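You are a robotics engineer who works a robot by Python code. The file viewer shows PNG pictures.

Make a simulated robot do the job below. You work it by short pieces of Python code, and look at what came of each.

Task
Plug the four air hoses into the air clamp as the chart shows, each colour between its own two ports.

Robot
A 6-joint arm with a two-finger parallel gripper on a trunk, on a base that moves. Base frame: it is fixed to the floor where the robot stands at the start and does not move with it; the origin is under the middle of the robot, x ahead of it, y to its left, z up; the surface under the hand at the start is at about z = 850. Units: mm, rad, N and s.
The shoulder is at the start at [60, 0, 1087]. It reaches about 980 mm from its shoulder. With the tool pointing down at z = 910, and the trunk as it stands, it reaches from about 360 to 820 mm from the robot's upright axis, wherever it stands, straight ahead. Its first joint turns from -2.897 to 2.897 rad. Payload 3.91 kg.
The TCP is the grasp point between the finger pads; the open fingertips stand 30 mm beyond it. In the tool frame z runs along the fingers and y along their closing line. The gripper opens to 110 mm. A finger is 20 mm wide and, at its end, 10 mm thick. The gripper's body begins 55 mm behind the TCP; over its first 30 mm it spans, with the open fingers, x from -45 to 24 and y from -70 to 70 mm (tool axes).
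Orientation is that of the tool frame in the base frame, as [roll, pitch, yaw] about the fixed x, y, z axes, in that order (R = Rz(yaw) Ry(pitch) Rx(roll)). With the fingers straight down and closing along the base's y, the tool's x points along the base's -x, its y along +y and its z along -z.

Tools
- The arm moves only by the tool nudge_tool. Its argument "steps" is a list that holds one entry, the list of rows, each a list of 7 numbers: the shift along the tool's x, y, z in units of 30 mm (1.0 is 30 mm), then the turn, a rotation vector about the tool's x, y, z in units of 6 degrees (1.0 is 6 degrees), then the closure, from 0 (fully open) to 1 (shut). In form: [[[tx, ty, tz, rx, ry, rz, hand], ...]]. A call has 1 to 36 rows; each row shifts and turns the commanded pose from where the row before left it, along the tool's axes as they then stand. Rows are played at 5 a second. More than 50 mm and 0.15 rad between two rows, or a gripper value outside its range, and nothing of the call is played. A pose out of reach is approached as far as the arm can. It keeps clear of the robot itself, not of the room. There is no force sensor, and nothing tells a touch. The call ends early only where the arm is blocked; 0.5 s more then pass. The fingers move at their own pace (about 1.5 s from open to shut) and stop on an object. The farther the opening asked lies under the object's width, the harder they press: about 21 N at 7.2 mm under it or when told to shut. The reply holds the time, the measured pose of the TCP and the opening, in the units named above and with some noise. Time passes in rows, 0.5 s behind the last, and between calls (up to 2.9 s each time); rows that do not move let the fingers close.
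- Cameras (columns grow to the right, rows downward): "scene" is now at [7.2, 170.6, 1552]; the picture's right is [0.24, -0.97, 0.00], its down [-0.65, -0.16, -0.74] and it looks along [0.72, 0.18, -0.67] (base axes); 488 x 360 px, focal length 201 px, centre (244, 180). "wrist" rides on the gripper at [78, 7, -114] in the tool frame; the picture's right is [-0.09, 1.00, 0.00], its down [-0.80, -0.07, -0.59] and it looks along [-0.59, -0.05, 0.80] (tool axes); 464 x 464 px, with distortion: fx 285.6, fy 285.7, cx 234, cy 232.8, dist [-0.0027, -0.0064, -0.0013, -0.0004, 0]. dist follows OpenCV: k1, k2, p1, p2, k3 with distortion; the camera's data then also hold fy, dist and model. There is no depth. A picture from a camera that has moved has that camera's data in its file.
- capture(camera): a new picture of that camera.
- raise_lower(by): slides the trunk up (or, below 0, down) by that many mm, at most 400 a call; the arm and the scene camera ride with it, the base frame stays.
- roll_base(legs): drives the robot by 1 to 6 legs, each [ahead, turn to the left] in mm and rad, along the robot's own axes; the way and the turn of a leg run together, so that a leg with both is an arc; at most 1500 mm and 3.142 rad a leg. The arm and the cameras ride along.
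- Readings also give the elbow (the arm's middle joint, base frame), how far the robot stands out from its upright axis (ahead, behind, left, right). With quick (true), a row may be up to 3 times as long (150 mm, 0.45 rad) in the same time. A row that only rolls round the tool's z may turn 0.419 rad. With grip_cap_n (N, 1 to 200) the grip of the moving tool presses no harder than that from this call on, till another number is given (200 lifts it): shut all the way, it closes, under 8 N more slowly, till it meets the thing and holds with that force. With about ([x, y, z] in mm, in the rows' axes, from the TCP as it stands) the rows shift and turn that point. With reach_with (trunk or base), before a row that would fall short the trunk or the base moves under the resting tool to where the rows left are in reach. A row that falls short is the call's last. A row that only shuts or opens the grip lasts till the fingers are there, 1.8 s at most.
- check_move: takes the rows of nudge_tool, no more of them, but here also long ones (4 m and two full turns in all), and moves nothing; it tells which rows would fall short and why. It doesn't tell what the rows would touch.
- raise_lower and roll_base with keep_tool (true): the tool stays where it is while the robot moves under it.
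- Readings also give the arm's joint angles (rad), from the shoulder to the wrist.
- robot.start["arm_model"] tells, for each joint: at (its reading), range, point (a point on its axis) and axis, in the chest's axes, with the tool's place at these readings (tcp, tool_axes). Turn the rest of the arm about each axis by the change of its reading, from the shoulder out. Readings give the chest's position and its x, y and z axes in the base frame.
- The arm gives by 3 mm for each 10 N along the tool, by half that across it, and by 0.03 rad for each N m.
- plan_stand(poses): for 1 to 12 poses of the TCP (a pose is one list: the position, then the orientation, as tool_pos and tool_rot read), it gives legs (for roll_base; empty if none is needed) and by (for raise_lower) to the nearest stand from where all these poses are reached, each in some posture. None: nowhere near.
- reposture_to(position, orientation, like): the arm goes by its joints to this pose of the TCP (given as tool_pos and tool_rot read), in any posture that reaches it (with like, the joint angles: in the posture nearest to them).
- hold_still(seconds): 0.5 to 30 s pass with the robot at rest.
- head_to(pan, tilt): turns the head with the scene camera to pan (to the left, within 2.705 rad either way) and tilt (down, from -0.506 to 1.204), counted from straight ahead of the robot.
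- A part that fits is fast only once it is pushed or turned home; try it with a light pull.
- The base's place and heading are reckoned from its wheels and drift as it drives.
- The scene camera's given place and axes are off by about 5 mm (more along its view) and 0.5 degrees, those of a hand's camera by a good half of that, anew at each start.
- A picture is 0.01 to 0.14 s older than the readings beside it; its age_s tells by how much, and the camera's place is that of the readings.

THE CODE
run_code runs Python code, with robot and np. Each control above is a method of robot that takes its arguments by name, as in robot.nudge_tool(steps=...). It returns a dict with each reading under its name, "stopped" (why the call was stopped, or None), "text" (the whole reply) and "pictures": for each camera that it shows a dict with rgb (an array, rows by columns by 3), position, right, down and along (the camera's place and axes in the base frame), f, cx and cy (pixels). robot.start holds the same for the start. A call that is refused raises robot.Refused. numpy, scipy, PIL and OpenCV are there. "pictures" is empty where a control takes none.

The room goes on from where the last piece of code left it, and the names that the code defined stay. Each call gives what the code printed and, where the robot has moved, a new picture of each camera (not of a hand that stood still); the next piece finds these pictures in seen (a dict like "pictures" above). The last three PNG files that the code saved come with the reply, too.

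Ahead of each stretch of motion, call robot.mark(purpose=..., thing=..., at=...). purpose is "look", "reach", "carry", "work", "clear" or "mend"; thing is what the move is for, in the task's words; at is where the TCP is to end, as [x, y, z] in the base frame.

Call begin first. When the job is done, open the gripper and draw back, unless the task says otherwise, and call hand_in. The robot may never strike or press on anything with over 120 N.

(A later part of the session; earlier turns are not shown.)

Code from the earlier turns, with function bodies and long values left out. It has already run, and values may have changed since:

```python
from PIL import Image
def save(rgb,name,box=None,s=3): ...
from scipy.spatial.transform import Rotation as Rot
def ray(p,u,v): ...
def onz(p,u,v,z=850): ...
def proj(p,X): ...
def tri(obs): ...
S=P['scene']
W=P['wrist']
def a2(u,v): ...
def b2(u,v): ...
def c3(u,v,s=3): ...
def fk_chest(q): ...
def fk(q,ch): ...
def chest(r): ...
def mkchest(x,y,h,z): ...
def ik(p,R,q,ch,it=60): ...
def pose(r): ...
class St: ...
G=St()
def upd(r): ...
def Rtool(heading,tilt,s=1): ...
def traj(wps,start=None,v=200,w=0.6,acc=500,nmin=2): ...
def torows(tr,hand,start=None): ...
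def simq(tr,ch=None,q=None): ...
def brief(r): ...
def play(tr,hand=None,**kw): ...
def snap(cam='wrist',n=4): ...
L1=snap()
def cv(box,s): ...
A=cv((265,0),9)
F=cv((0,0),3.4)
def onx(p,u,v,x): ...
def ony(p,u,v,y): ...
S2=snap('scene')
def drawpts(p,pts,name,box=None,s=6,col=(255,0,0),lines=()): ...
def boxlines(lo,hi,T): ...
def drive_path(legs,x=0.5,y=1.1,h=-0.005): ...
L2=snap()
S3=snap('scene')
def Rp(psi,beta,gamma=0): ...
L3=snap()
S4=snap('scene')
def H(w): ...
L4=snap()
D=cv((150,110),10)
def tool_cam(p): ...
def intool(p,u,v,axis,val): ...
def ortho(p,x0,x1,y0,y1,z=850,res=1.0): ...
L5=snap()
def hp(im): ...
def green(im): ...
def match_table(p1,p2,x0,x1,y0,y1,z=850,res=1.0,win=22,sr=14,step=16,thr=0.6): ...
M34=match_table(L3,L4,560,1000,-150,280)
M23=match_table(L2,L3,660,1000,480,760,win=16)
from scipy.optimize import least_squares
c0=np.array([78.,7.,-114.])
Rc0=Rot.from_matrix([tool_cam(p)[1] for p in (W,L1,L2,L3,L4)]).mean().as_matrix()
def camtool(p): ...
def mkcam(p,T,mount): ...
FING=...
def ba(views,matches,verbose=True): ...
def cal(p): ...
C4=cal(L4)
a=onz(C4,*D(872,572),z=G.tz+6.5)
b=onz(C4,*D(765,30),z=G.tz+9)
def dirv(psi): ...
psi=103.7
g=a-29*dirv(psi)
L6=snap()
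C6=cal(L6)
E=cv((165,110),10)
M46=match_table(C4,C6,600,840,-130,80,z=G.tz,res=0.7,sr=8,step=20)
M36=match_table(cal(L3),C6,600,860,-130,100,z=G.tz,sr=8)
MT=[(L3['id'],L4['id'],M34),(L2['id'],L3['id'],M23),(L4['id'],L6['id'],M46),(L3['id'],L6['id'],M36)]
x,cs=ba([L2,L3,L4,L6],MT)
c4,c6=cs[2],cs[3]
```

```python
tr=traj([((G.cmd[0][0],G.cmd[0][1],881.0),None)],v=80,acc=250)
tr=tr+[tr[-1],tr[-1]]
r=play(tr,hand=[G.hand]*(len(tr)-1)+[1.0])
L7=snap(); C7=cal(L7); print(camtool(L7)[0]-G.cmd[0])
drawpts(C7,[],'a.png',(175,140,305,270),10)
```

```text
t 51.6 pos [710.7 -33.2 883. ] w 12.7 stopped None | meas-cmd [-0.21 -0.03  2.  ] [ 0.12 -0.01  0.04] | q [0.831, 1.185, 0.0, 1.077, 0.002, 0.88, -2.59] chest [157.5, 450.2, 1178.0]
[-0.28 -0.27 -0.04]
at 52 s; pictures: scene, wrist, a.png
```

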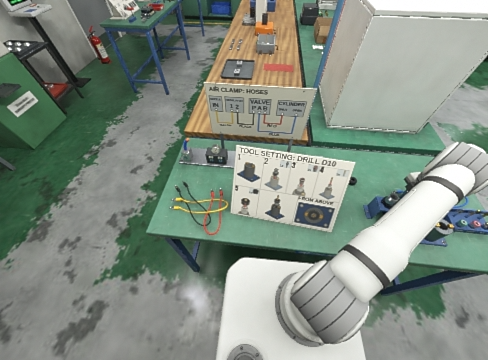

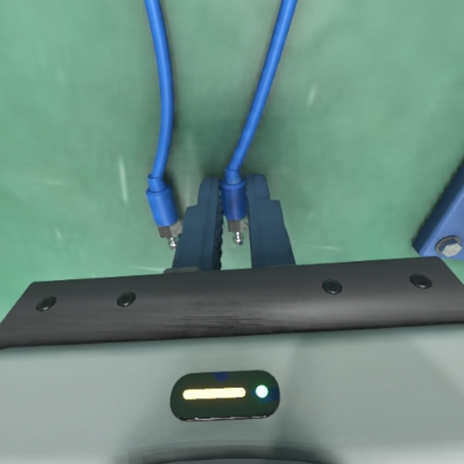

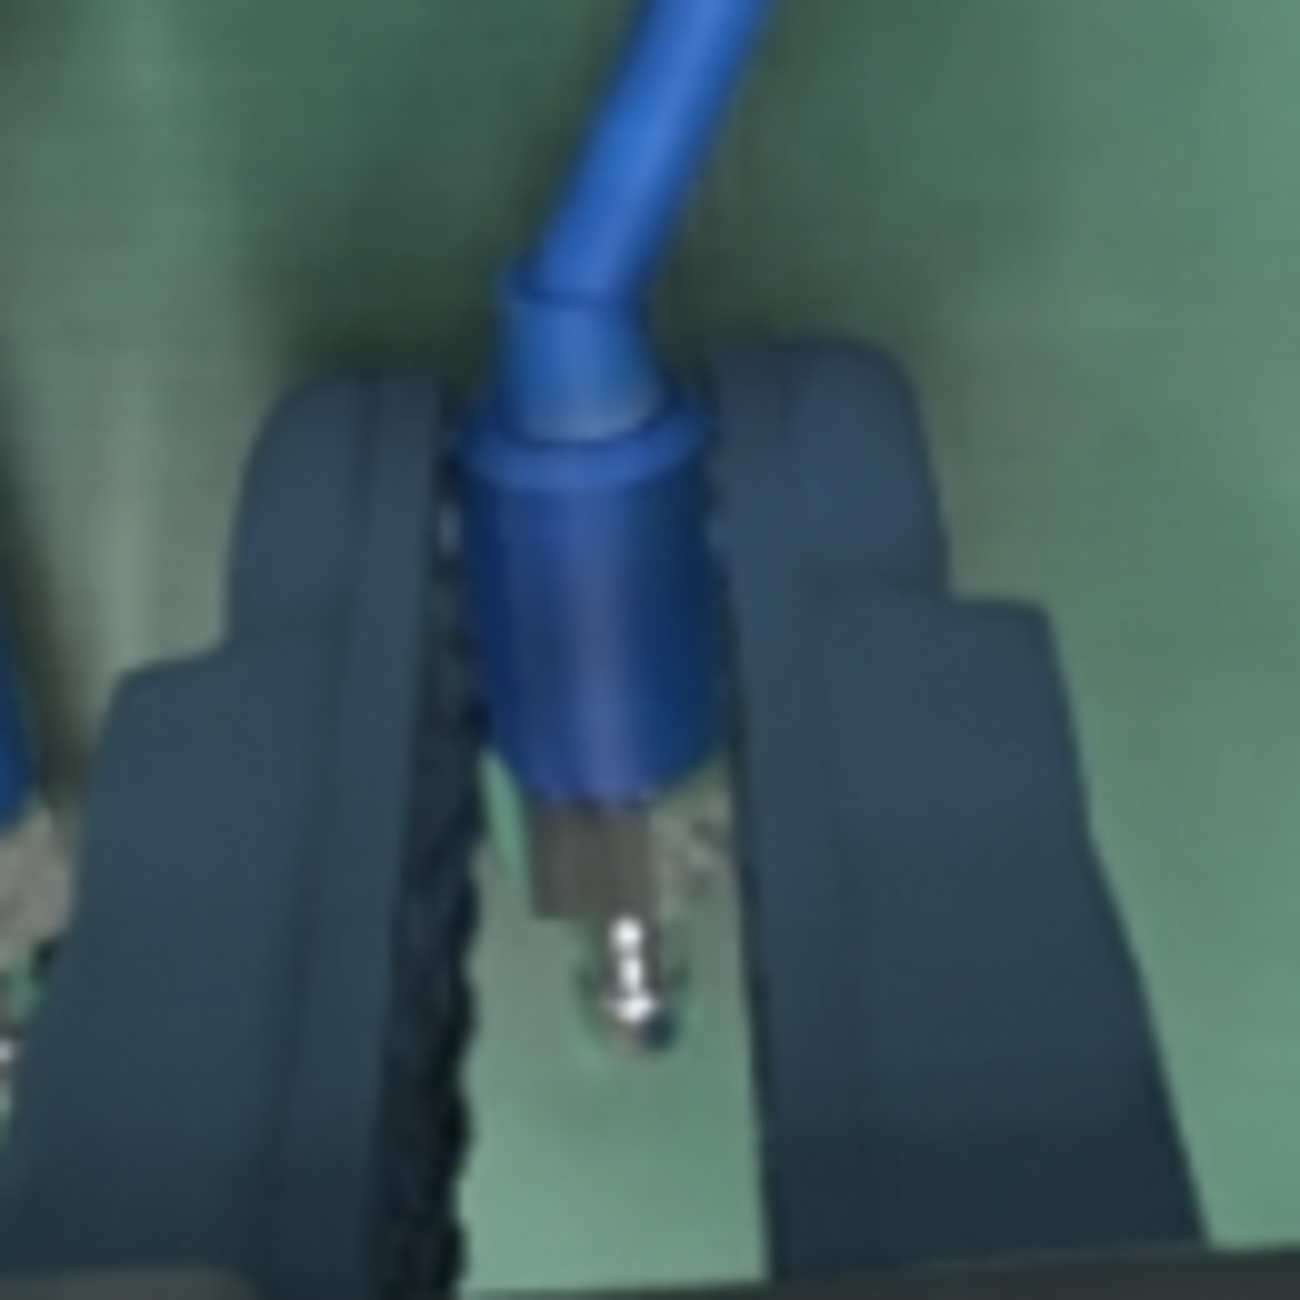

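```python
from scipy.spatial import cKDTree
C2,C3=cal(L2),cal(L3)
pa,pb=onz(C3,*F(694,545),z=858),onz(C3,*F(1560,597),z=858); pc=onz(C2,*A(88,372),z=858); print(pa,pb,pc,np.degrees(np.arctan2(pa[0]-pb[0],pb[1]-pa[1])),np.degrees(np.arctan2(pa[0]-pc[0],pc[1]-pa[1])))
print('holder top',tri([(W,918/3,485/3),(S,*b2(330,280))]),'fixture',tri([(W,612/3,365/3),(S,*b2(592,440))]))
print('nozzle tip',tri([(C2,*F(1035,8)),(S3,*c3(563,417)),(S,*a2(446,402))]))
print('gauge',tri([(C2,*F(1042,295)),(S3,*c3(647,447))]))
print('silencer',tri([(C2,*F(1138,711)),(C3,*F(1525,718))]))
print('chart TL',tri([(S,*a2(500,103)),(S3,*c3(611,247))]),'TR',tri([(S,*a2(1018,135)),(S4,*cv((195,75),11)(1340,150))]))
def quad(a,b,c,d,st=4):
    a,b,c,d=[np.array(v,float) for v in (a,b,c,d)]
    n=int(max(np.linalg.norm(b-a),np.linalg.norm(c-d))/st)+2; m=int(max(np.linalg.norm(d-a),np.linalg.norm(c-b))/st)+2
    u,v=np.meshgrid(np.linspace(0,1,n),np.linspace(0,1,m)); u=u.ravel()[:,None];v=v.ravel()[:,None]
    return (1-u)*(1-v)*a+u*(1-v)*b+u*v*c+(1-u)*v*d
def boxpts(lo,hi,st=4):
    (x0,y0,z0),(x1,y1,z1)=lo,hi; o=[]
    for z in (z0,z1): o.append(quad((x0,y0,z),(x1,y0,z),(x1,y1,z),(x0,y1,z),st))
    for y in (y0,y1): o.append(quad((x0,y,z0),(x1,y,z0),(x1,y,z1),(x0,y,z1),st))
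    for x in (x0,x1): o.append(quad((x,y0,z0),(x,y1,z0),(x,y1,z1),(x,y0,z1),st))
    return np.vstack(o)
```

```text
[798.82 271.06 858.  ] [784.78 679.98 858.  ] [ 773.56 1040.42  858.  ] 1.9663708135381945 1.880895199378084
holder top (array([629.79, 105.5 , 976.81]), [array([3.3, 1.7]), array([1.2, 1.1])]) fixture (array([552.14, -65.11, 952.64]), [array([3.2, 0.9]), array([1.5, 0.7])])
nozzle tip (array([808.01, 980.1 , 991.  ]), [array([-0.4, -3.4]), array([-0.4,  0.7]), array([ 1.3, -0. ])])
gauge (array([804.14, 845.2 , 949.82]), [array([ 1.2, -2.8]), array([0.6, 0.8])])
silencer (array([819.45, 619.78, 941.85]), [array([ 0.4, -0.1]), array([ 0.1, -0.5])])
chart TL (array([ 864.89,  875.22, 1240.47]), [array([ 0. , -0.1]), array([-0. ,  0.1])]) TR (array([ 885.54,  454.92, 1241.73]), [array([-0.1,  0.2]), array([ 0.2, -0.3])])
at 52 s; pictures: none, as the robot has not moved
```

```python
Q=cv((195,75),11)
for n,w_,s_ in [('1',(1421,74),(405,392)),('2',(1440,131),(467,397)),('P',(1504,325),(645,408)),('A',(1526,396),(706,411)),('B',(1549,468),(768,414)),('BL',(1214,163),(190,635)),('blk',(1384,460),(640,545)),('blue',(1354,557),(696,620))]:
    print(n,tri([(C2,*F(*w_)),(S4,*Q(*s_))]))
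def skel(p,q=None,ch=None):
    P_,R_,pts,axs=fk(np.array(q),ch); return P_,R_,pts,axs
def circ(c,a,r,n=36):
    a=a/np.linalg.norm(a); u=np.cross(a,[.3,.5,.8]);u/=np.linalg.norm(u);v=np.cross(a,u); t=np.linspace(0,2*np.pi,n+1)[:,None]
    return c+r*(np.cos(t)*u+np.sin(t)*v)
def armlines(q,ch):
    P_,R_,pts,axs=fk(np.array(q),ch); w=pts[5]; L=[]
    for s in (-50,0,50): L.append(circ(w+s*axs[5],axs[5],40))
    for d,rr in ((60,45),(120,45),(180,52),(250,55)): L.append(circ(w-d*axs[4],axs[4],rr))
    for d,rr in ((60,40),(95,36)): L.append(circ(w+d*R_[:,2],R_[:,2],rr))
    return L
ch0=mkchest(-0.7,-0.7,0,1177.4); ch1=chest(G.r)
drawpts(S2,[],'a.png',(135,15,275,125),10,lines=armlines(S2['q'],ch0))
drawpts(S3,[],'b.png',(280,30,420,145),10,lines=armlines(S3['q'],ch1))
drawpts(S,[],'c.png',(325,0,488,150),8,lines=armlines(robot.start['joint angles'],chest(robot.start)))
```

```text
1 (array([ 889.72,  778.24, 1111.07]), [array([ 0.9, -1.2]), array([0.1, 0.3])])
2 (array([ 889.39,  753.48, 1112.02]), [array([ 0.7, -0.9]), array([0.1, 0.2])])
P (array([ 894.87,  683.21, 1109.63]), [array([ 1.5, -1.9]), array([0.2, 0.4])])
A (array([ 896.05,  658.99, 1109.48]), [array([ 1.9, -2.4]), array([0.3, 0.5])])
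B (array([ 896.34,  634.54, 1110.31]), [array([ 2.1, -2.7]), array([0.3, 0.6])])
BL (array([884.74, 880.85, 980.23]), [array([ 0.6, -1.1]), array([0.2, 0.3])])
blk (array([ 892.67,  681.04, 1044.08]), [array([ 2.1, -3.3]), array([0.5, 0.8])])
blue (array([ 891.25,  656.63, 1011.34]), [array([ 0.9, -1.6]), array([0.3, 0.4])])
at 52 s; pictures: a.png, b.png, c.png
```

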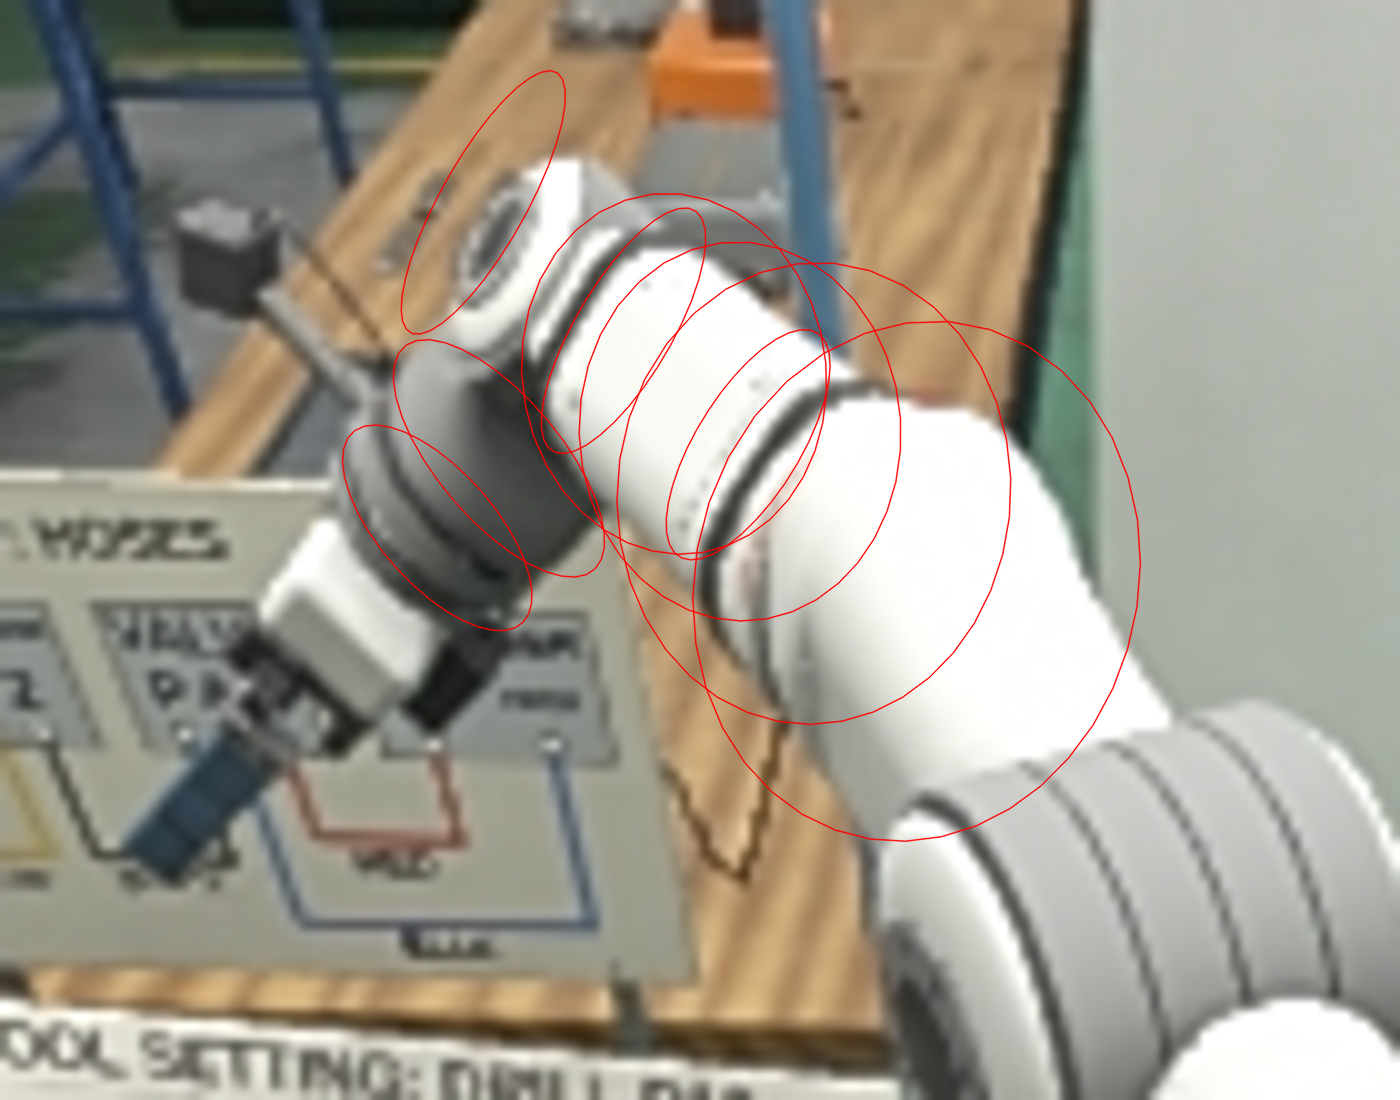

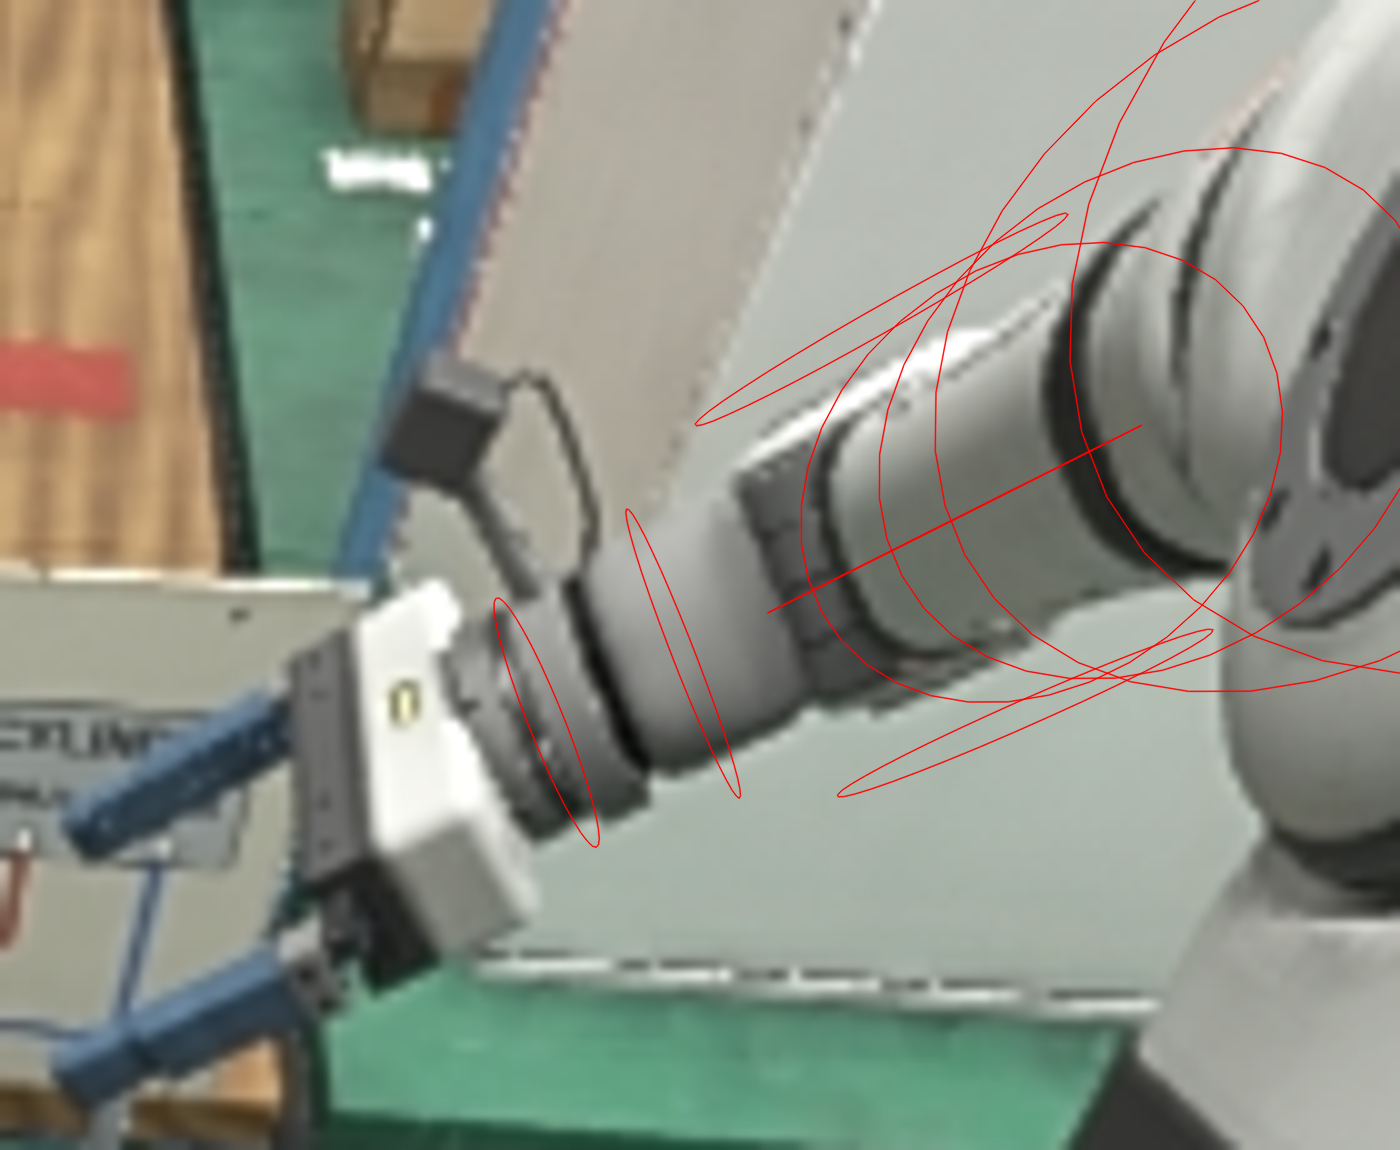

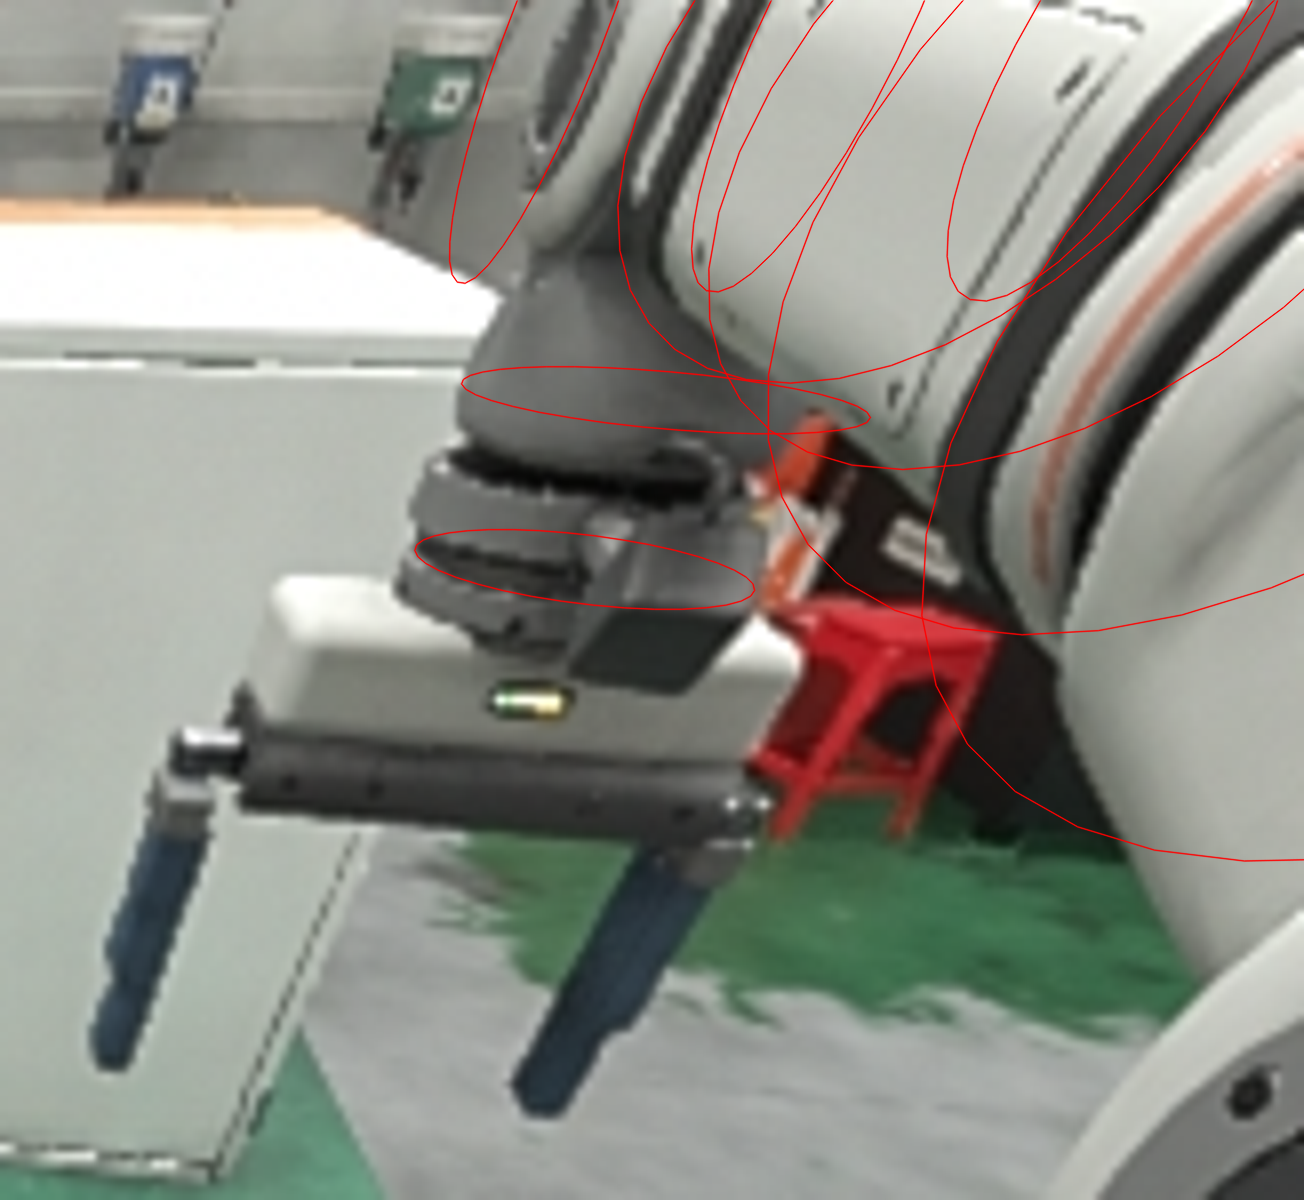

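```python
PSI=1.92; UU=dirv(PSI); VV=dirv(PSI+90); O_=np.array([798.8,271.0,0])   # clamp frame: plate's front right corner
def cw(u,v,z): return O_+u*UU+v*VV+np.array([0,0,z])
def wc(X): X=np.array(X)-O_; return np.array([X@UU,X@VV,X[2]])
def cbox(lo,hi): q=boxpts(lo,hi,3); return O_+np.outer(q[:,0],UU)+np.outer(q[:,1],VV)+np.outer(q[:,2],[0,0,1])
ENV={}
ENV['card']=np.vstack([quad((512+d,298,850),(535+d,731,850),(678+d,728,1115),(655+d,298,1115)) for d in (0,4)])
ENV['rib']=np.vstack([quad((560,379,853),(692,379,853),(636,379,1056),(632,379,1056)),quad((570,630,853),(708,630,853),(651,630,1056),(647,630,1056))])
ENV['chart']=quad((894,452,978),(880,883,978),(880,883,1243),(894,452,1243))
ENV['blocks']=np.vstack([cbox((10,54,850),(64,94,920)),cbox((10,167,850),(64,207,920)),cbox((18,94,850),(60,167,912)),cbox((10,301,850),(52,447,920)),cbox((16,260,850),(46,301,905)),
   cbox((10,533,850),(62,632,920)),cbox((10,718,850),(56,762,920)),cbox((25,25,850),(55,54,905))])
ENV['plate']=cbox((0,0,850),(114,772,860))
ENV['gauge']=cbox((22,560,920),(50,605,968))
ENV['silencer']=np.vstack([cbox((26,v-6,920),(39,v+6,943)) for v in (349,398)])
ENV['nozzle']=cbox((24,700,920),(44,750,1000))
ENV['nut']=boxpts((757,156,850),(800,200,874))
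ENV['stand']=np.vstack([boxpts((592,55,850),(660,148,935)),boxpts((600,75,935),(655,130,995))])
ENV['fixture']=boxpts((505,-135,850),(600,-10,955))
ENV['rack']=boxpts((570,-335,850),(680,-150,975))
TREES={k:cKDTree(v) for k,v in ENV.items()}
camp=boxpts((-16,-16,-30),(16,16,2),5)@Rc0.T+c0
bodyp=np.vstack([boxpts((-24,-68,-97),(24,68,-55),6),boxpts((-45,-22,-112),(-24,22,-68),6)])
def fingp(w): return np.vstack([boxpts((-10,w/2,8),(10,w/2+10.5,30),4)*[1,s,1] for s in (1,-1)]+[boxpts((-10,w/2,-55),(10,w/2+16,8),5)*[1,s,1] for s in (1,-1)])
plugp=np.array([[x,0,24.] for x in np.arange(-29,18,3.)]); plugr=np.where(plugp[:,0]<-21,3.5,6.7)
def clear(tr,w=None,plug=True,q=None,show=4,ign=()):
    qs,es=simq(tr,q=q); ch=chest(G.r); best={}; fp=fingp(G.r['width'] if w is None else w)
    for i,((p,R),qq) in enumerate(zip(tr,qs)):
        P_,R_,pts,axs=fk(qq,ch); wv=pts[5]
        ds=np.arange(0,330,15.)
        parts={'cam':(p+camp@R.T,0),'body':(p+bodyp@R.T,0),'fing':(p+fp@R.T,0),
               'wrist':(np.vstack([wv+np.outer(np.arange(0,111,10),R[:,2]),wv+10*axs[5],wv-10*axs[5]]),41),
               'fore':(wv-np.outer(ds,axs[4]),np.interp(ds,[0,140,190,330],[42,42,50,55])),
               'upper':(pts[1]+np.outer(np.linspace(0,1,15),pts[3]-pts[1]),75)}
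        if plug: parts['plug']=(p+plugp@R.T,plugr)
        for pn,(X,rad) in parts.items():
            for en,t in TREES.items():
                if (pn,en) in ign: continue
                d=(t.query(X,distance_upper_bound=200)[0]-rad).min()
                if d<best.get((pn,en),(1e9,))[0]: best[(pn,en)]=(round(float(d),1),i)
    print('n',len(tr),'ik',round(es.max(),1),'q6 min',np.abs(qs[:,5]).min().round(2),'q7',qs[:,6].min().round(2),qs[:,6].max().round(2),'dq',np.abs(np.diff(qs,axis=0)).max().round(2) if len(qs)>1 else 0,sorted(best.items(),key=lambda kv:kv[1])[:show])
    return qs
def intool2(p,u,v,z): return intool(p,u,v,2,z)
E2=cv((175,140),10)
print('ball in tool',intool2(C7,*E2(632,997),24.0))
trA=traj([((712,-20,950),Rp(98,0)),((722,130,1010),Rp(60,0)),((752,268,975),Rp(18,0))],v=180)
qs=clear(trA)
trB=traj([((762,320,935),Rp(5,0)),((764,344,913),Rp(PSI,0))],start=trA[-1],v=120); clear(trB,q=qs[-1]);
```

```text
ball in tool [-29.43  -0.14  24.  ]
n 16 ik 0.0 q6 min 0.69 q7 -2.58 -0.65 dq 0.16 [(('cam', 'card'), (34.0, 15)), (('fing', 'stand'), (38.6, 6)), (('body', 'fixture'), (39.3, 0)), (('body', 'card'), (41.4, 12))]
n 6 ik 0.0 q6 min 0.56 q7 -0.61 -0.23 dq 0.1 [(('cam', 'card'), (6.5, 1)), (('plug', 'blocks'), (9.9, 5)), (('cam', 'rib'), (20.2, 5)), (('plug', 'plate'), (24.8, 5))]
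at 52 s; pictures: none, as the robot has not moved
```

```python
trA=traj([((712,-20,950),Rp(98,0)),((724,120,1000),Rp(58,0)),((758,262,950),Rp(9,0))],v=180)
qs=clear(trA)
trB=traj([((763,300,925),Rp(5,0)),((764,344,913),Rp(PSI,0))],start=trA[-1],v=120); clear(trB,q=qs[-1])
robot.mark(purpose="carry",thing="blue hose to the cylinder's OPEN port",at=[785,344,912])
r=play(trA)
L8=snap(); C8=cal(L8); print(camtool(L8)[0]-G.cmd[0])
save(L8['rgb'],'a.png',(0,0,464,280),3.4); save(L8['rgb'],'b.png',(200,170,464,280),6)
```

```text
n 17 ik 0.0 q6 min 0.66 q7 -2.58 -0.5 dq 0.16 [(('cam', 'card'), (28.5, 16)), (('body', 'fixture'), (39.3, 0)), (('fing', 'stand'), (39.9, 6)), (('cam', 'rack'), (42.2, 0))]
n 6 ik 0.0 q6 min 0.56 q7 -0.48 -0.23 dq 0.06 [(('plug', 'blocks'), (9.9, 5)), (('cam', 'card'), (18.9, 1)), (('cam', 'rib'), (20.2, 5)), (('plug', 'plate'), (24.8, 5))]
t 55.4 pos [759.3 264.3 951. ] w 12.7 stopped None | meas-cmd [1.3 2.3 1. ] [-0.19 -0.09  0.03] | q [0.389, 0.819, 0.0, 1.663, -0.005, 0.66, -0.49] chest [157.7, 450.3, 1178.0]
[ 0.29  1.2  -0.84]
at 56 s; pictures: scene, wrist, a.png, b.png
```

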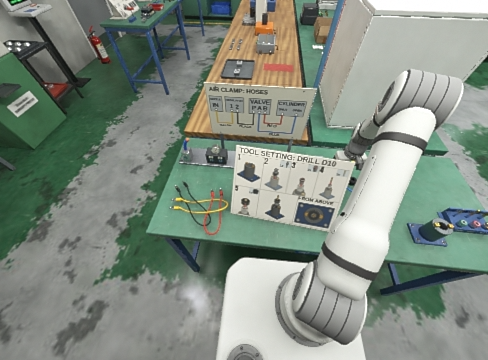

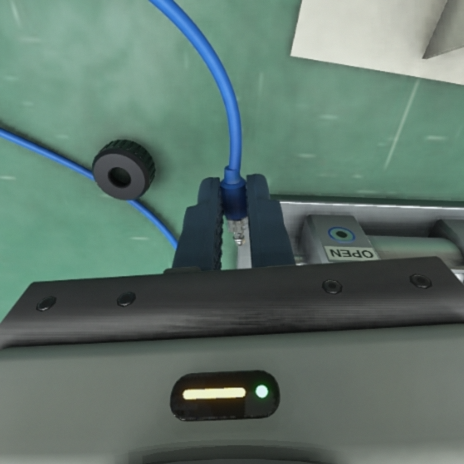

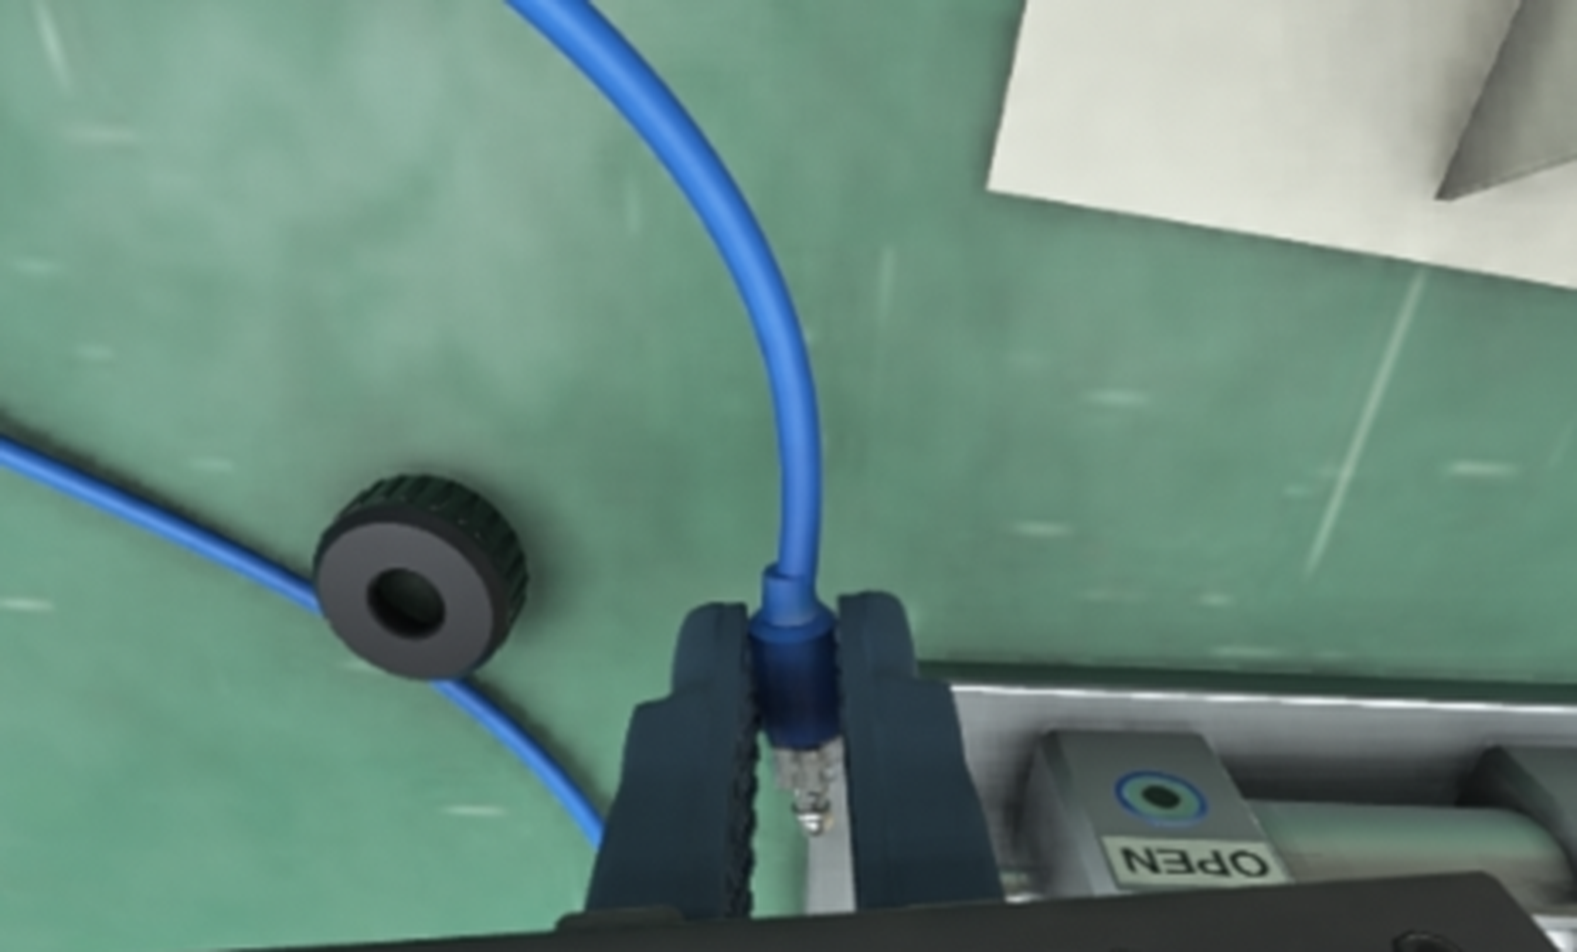

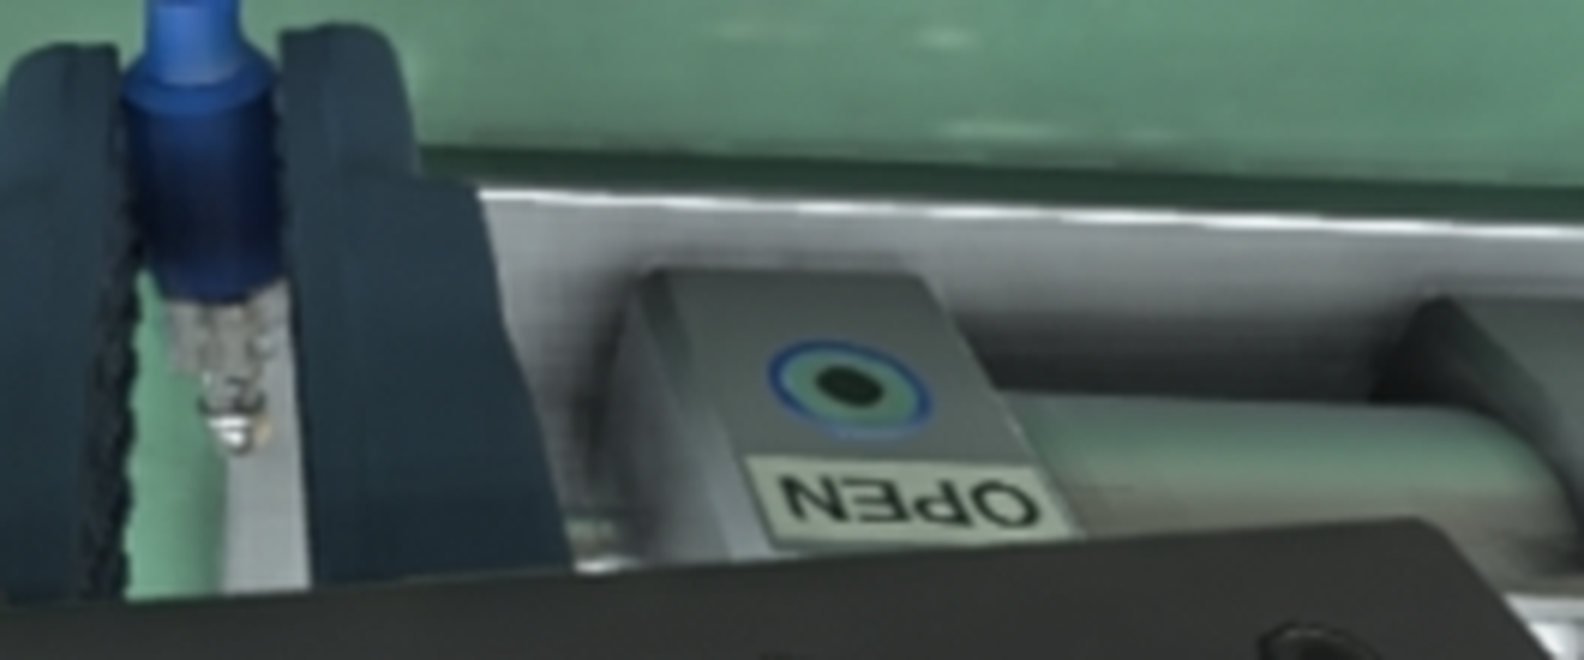

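```python
K=cv((200,170),6); A3=cv((195,150),10)
M38=match_table(C3,C8,620,860,60,440,z=G.tz,sr=8); print(len(M38), np.median([m[1]-m[0] for m in M38],0))
MT.append((L3['id'],L8['id'],M38))
x,cs=ba([L2,L3,L4,L6,L8],MT); G.mount=x[:6]; G.tz=850+x[6]; c3_,c8=cs[1],cs[4]
print('nut',tri([(c3_,*F(487,487)),(c8,*F(406,601))]),onz(W,986/3,610/3,z=870))
X,e=tri([(c3_,*A3(563,228)),(c8,*K(849,386))]); print('port',X,e,wc(X))
for n,u3,u8 in [('capbotR',(432,193),(660,270)),('capbotL',(668,202),(918,275)),('plate',(95,100),None)]:
    if u8: X,e=tri([(c3_,*A3(*u3)),(c8,*K(*u8))]); print(n,X,e,wc(X))
print('plate edge top',[wc(onz(c8,*K(*uv),z=860)) for uv in [(500,193),(1580,233)]],'bottom',[wc(onz(c8,*K(*uv),z=850)) for uv in [(500,150),(1580,188)]])
print('hose',[onz(c8,*F(*uv),z=853) for uv in [(0,447),(315,600),(445,688),(598,835)]])
print('ball',intool2(c8,*K(237,425),24.0))
o=[ortho(p,700,900,80,300,z=870,res=0.35) for p in (c3_,c8)]
Image.fromarray(np.hstack(o)).save('a.png')
save(seen['scene']['rgb'],'b.png',(320,130,488,260),8)
```

```text
33 [-1.78  1.01  0.  ]
mount [-1.78 -0.74  1.9 ] [-0.13 -0.11 -0.19] table 849.2380702011285 pad 1.018930108662876 tip -0.7461303180686268 cost 49.52170702788719
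sd [0.49 0.31 0.97] [0.09 0.1  0.07] [1.03 0.26 0.82]
2 [ 0.08 -0.15 -0.04] [-0.03 -0.01 -0.02]
4 [-0.45  0.4   0.26] [0.03 0.05 0.03]
6 [-0.58  0.2   0.35] [ 0.01 -0.01  0.07]
8 [ 0.43  0.06 -0.8 ] [-0.02  0.02 -0.03]
10 [ 0.52 -0.51  0.25] [-0.05 -0.02 -0.04]
nut (array([778.93, 180.42, 870.84]), [array([0., 0.]), array([-0., -0.])]) [780.69 183.14 870.  ]
port [803.12 345.55 891.7 ] [array([-0.,  0.]), array([ 0., -0.])] [  6.82  74.37 891.7 ]
capbotR [804.69 326.86 865.98] [array([ 0.5, -0.3]), array([-1. ,  0.6])] [  7.76  55.63 865.98]
capbotL [803.44 363.49 864.27] [array([ 0.1, -0.1]), array([-0.2,  0.1])] [  7.74  92.29 864.27]
plate edge top [array([ -0.49,  34.23, 860.  ]), array([ -0.19, 184.35, 860.  ])] bottom [array([ -1.6 ,  35.43, 850.  ]), array([ -1.75, 190.09, 850.  ])]
hose [array([758.24,  92.56, 853.  ]), array([789.27, 152.04, 853.  ]), array([810.96, 178.99, 853.  ]), array([855.19, 214.51, 853.  ])]
ball [-30.26   0.6   24.  ]
at 56 s; pictures: a.png, b.png
```

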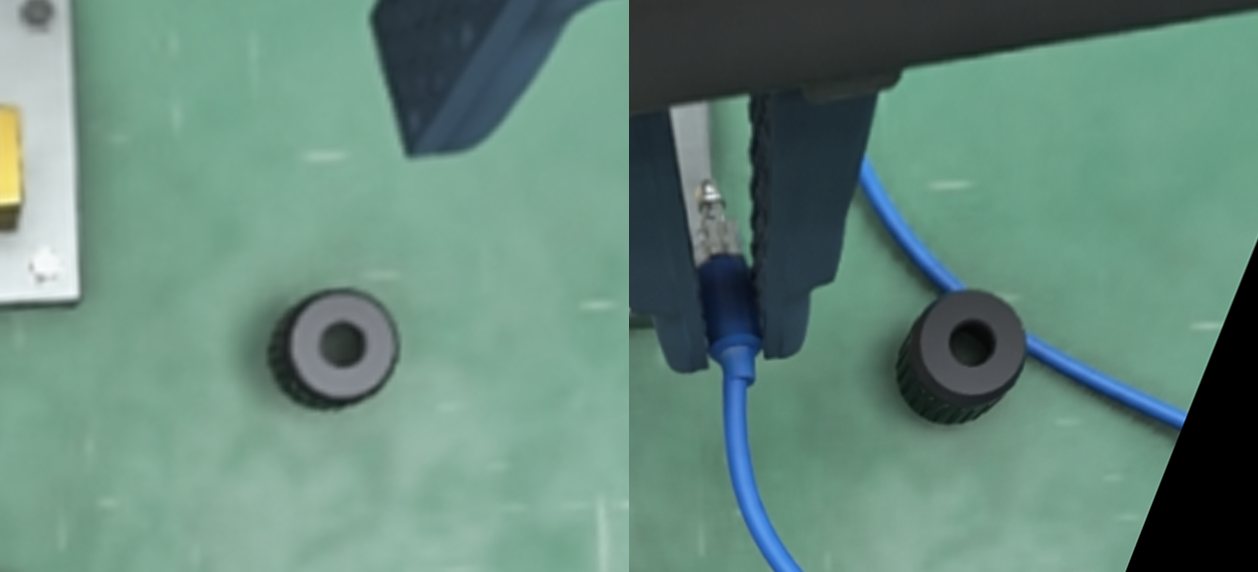

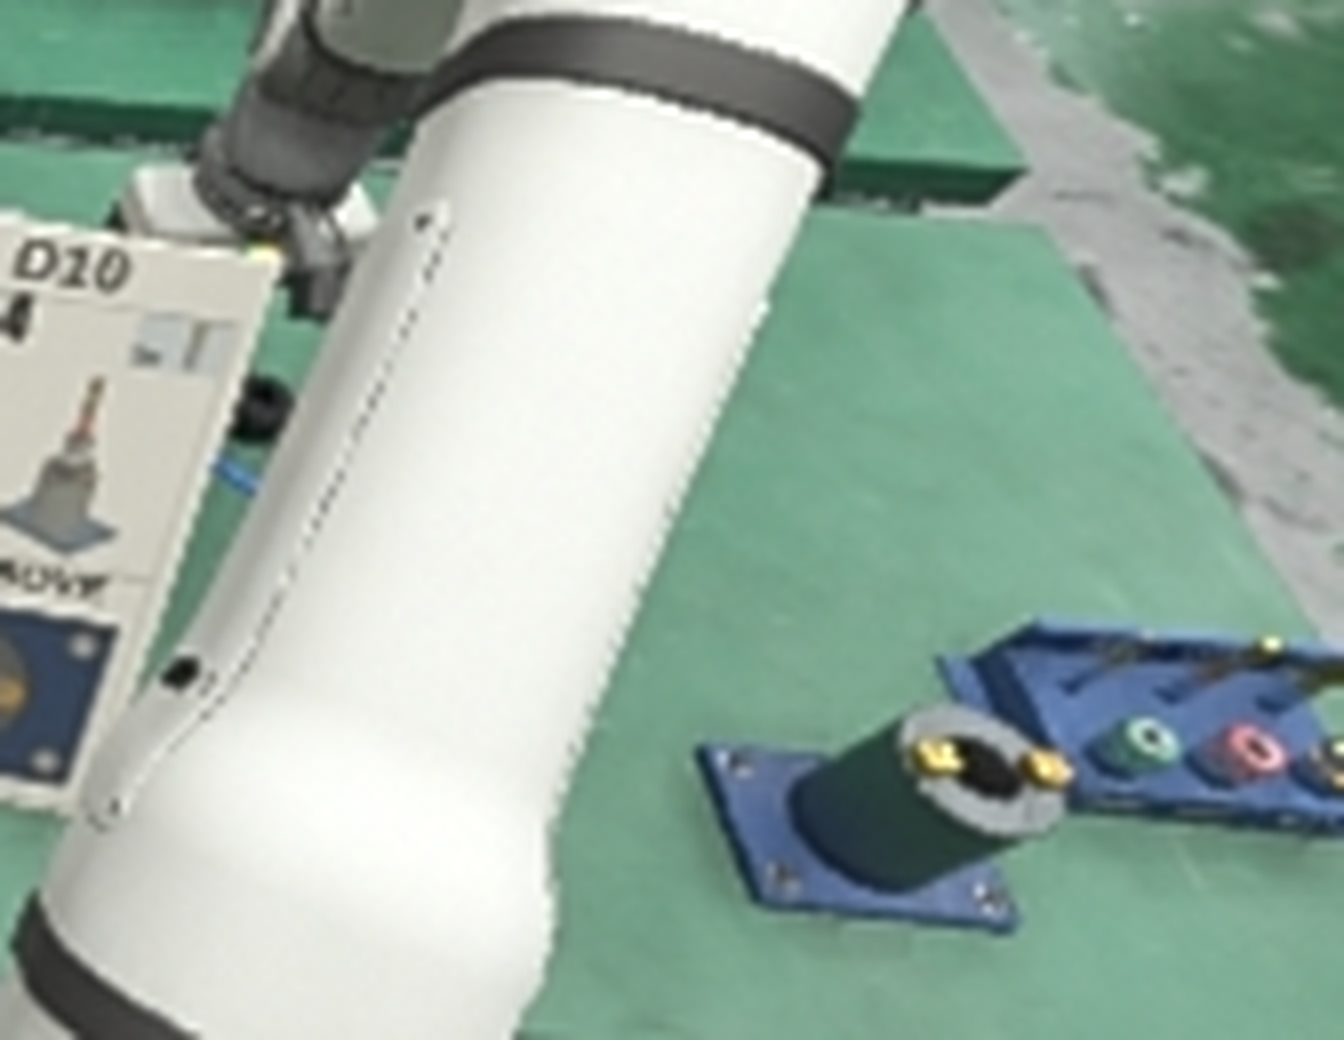

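```python
pre=cw(6.8-29.7-11,74.4,915.7); print(pre)
trB=traj([((763,298,924),Rp(5,0)),(pre,Rp(PSI,0))],v=120,acc=300); clear(trB)
r=play(trB)
L9=snap(); C9=cal(L9); print(camtool(L9)[0]-G.cmd[0])
drawpts(C9,[cw(6.8,74.4,891.7)],'a.png',(200,190,280,275),16); save(L9['rgb'],'b.png',(0,0,464,280),3.4)
```

```text
[762.43 344.22 915.7 ]
n 6 ik 0.0 q6 min 0.56 q7 -0.48 -0.23 dq 0.07 [(('plug', 'blocks'), (11.4, 5)), (('cam', 'rib'), (19.5, 5)), (('cam', 'card'), (19.7, 1)), (('plug', 'plate'), (27.9, 5))]
t 57.1 pos [762.4 345.3 915.9] w 12.7 stopped None | meas-cmd [-0.03  1.08  0.2 ] [-0.03 -0.23 -0.11] | q [0.25, 0.853, 0.0, 1.723, 0.002, 0.564, -0.229] chest [157.6, 450.4, 1178.0]
[-0.76  1.54 -0.81]
at 57 s; pictures: scene, wrist, a.png, b.png
```

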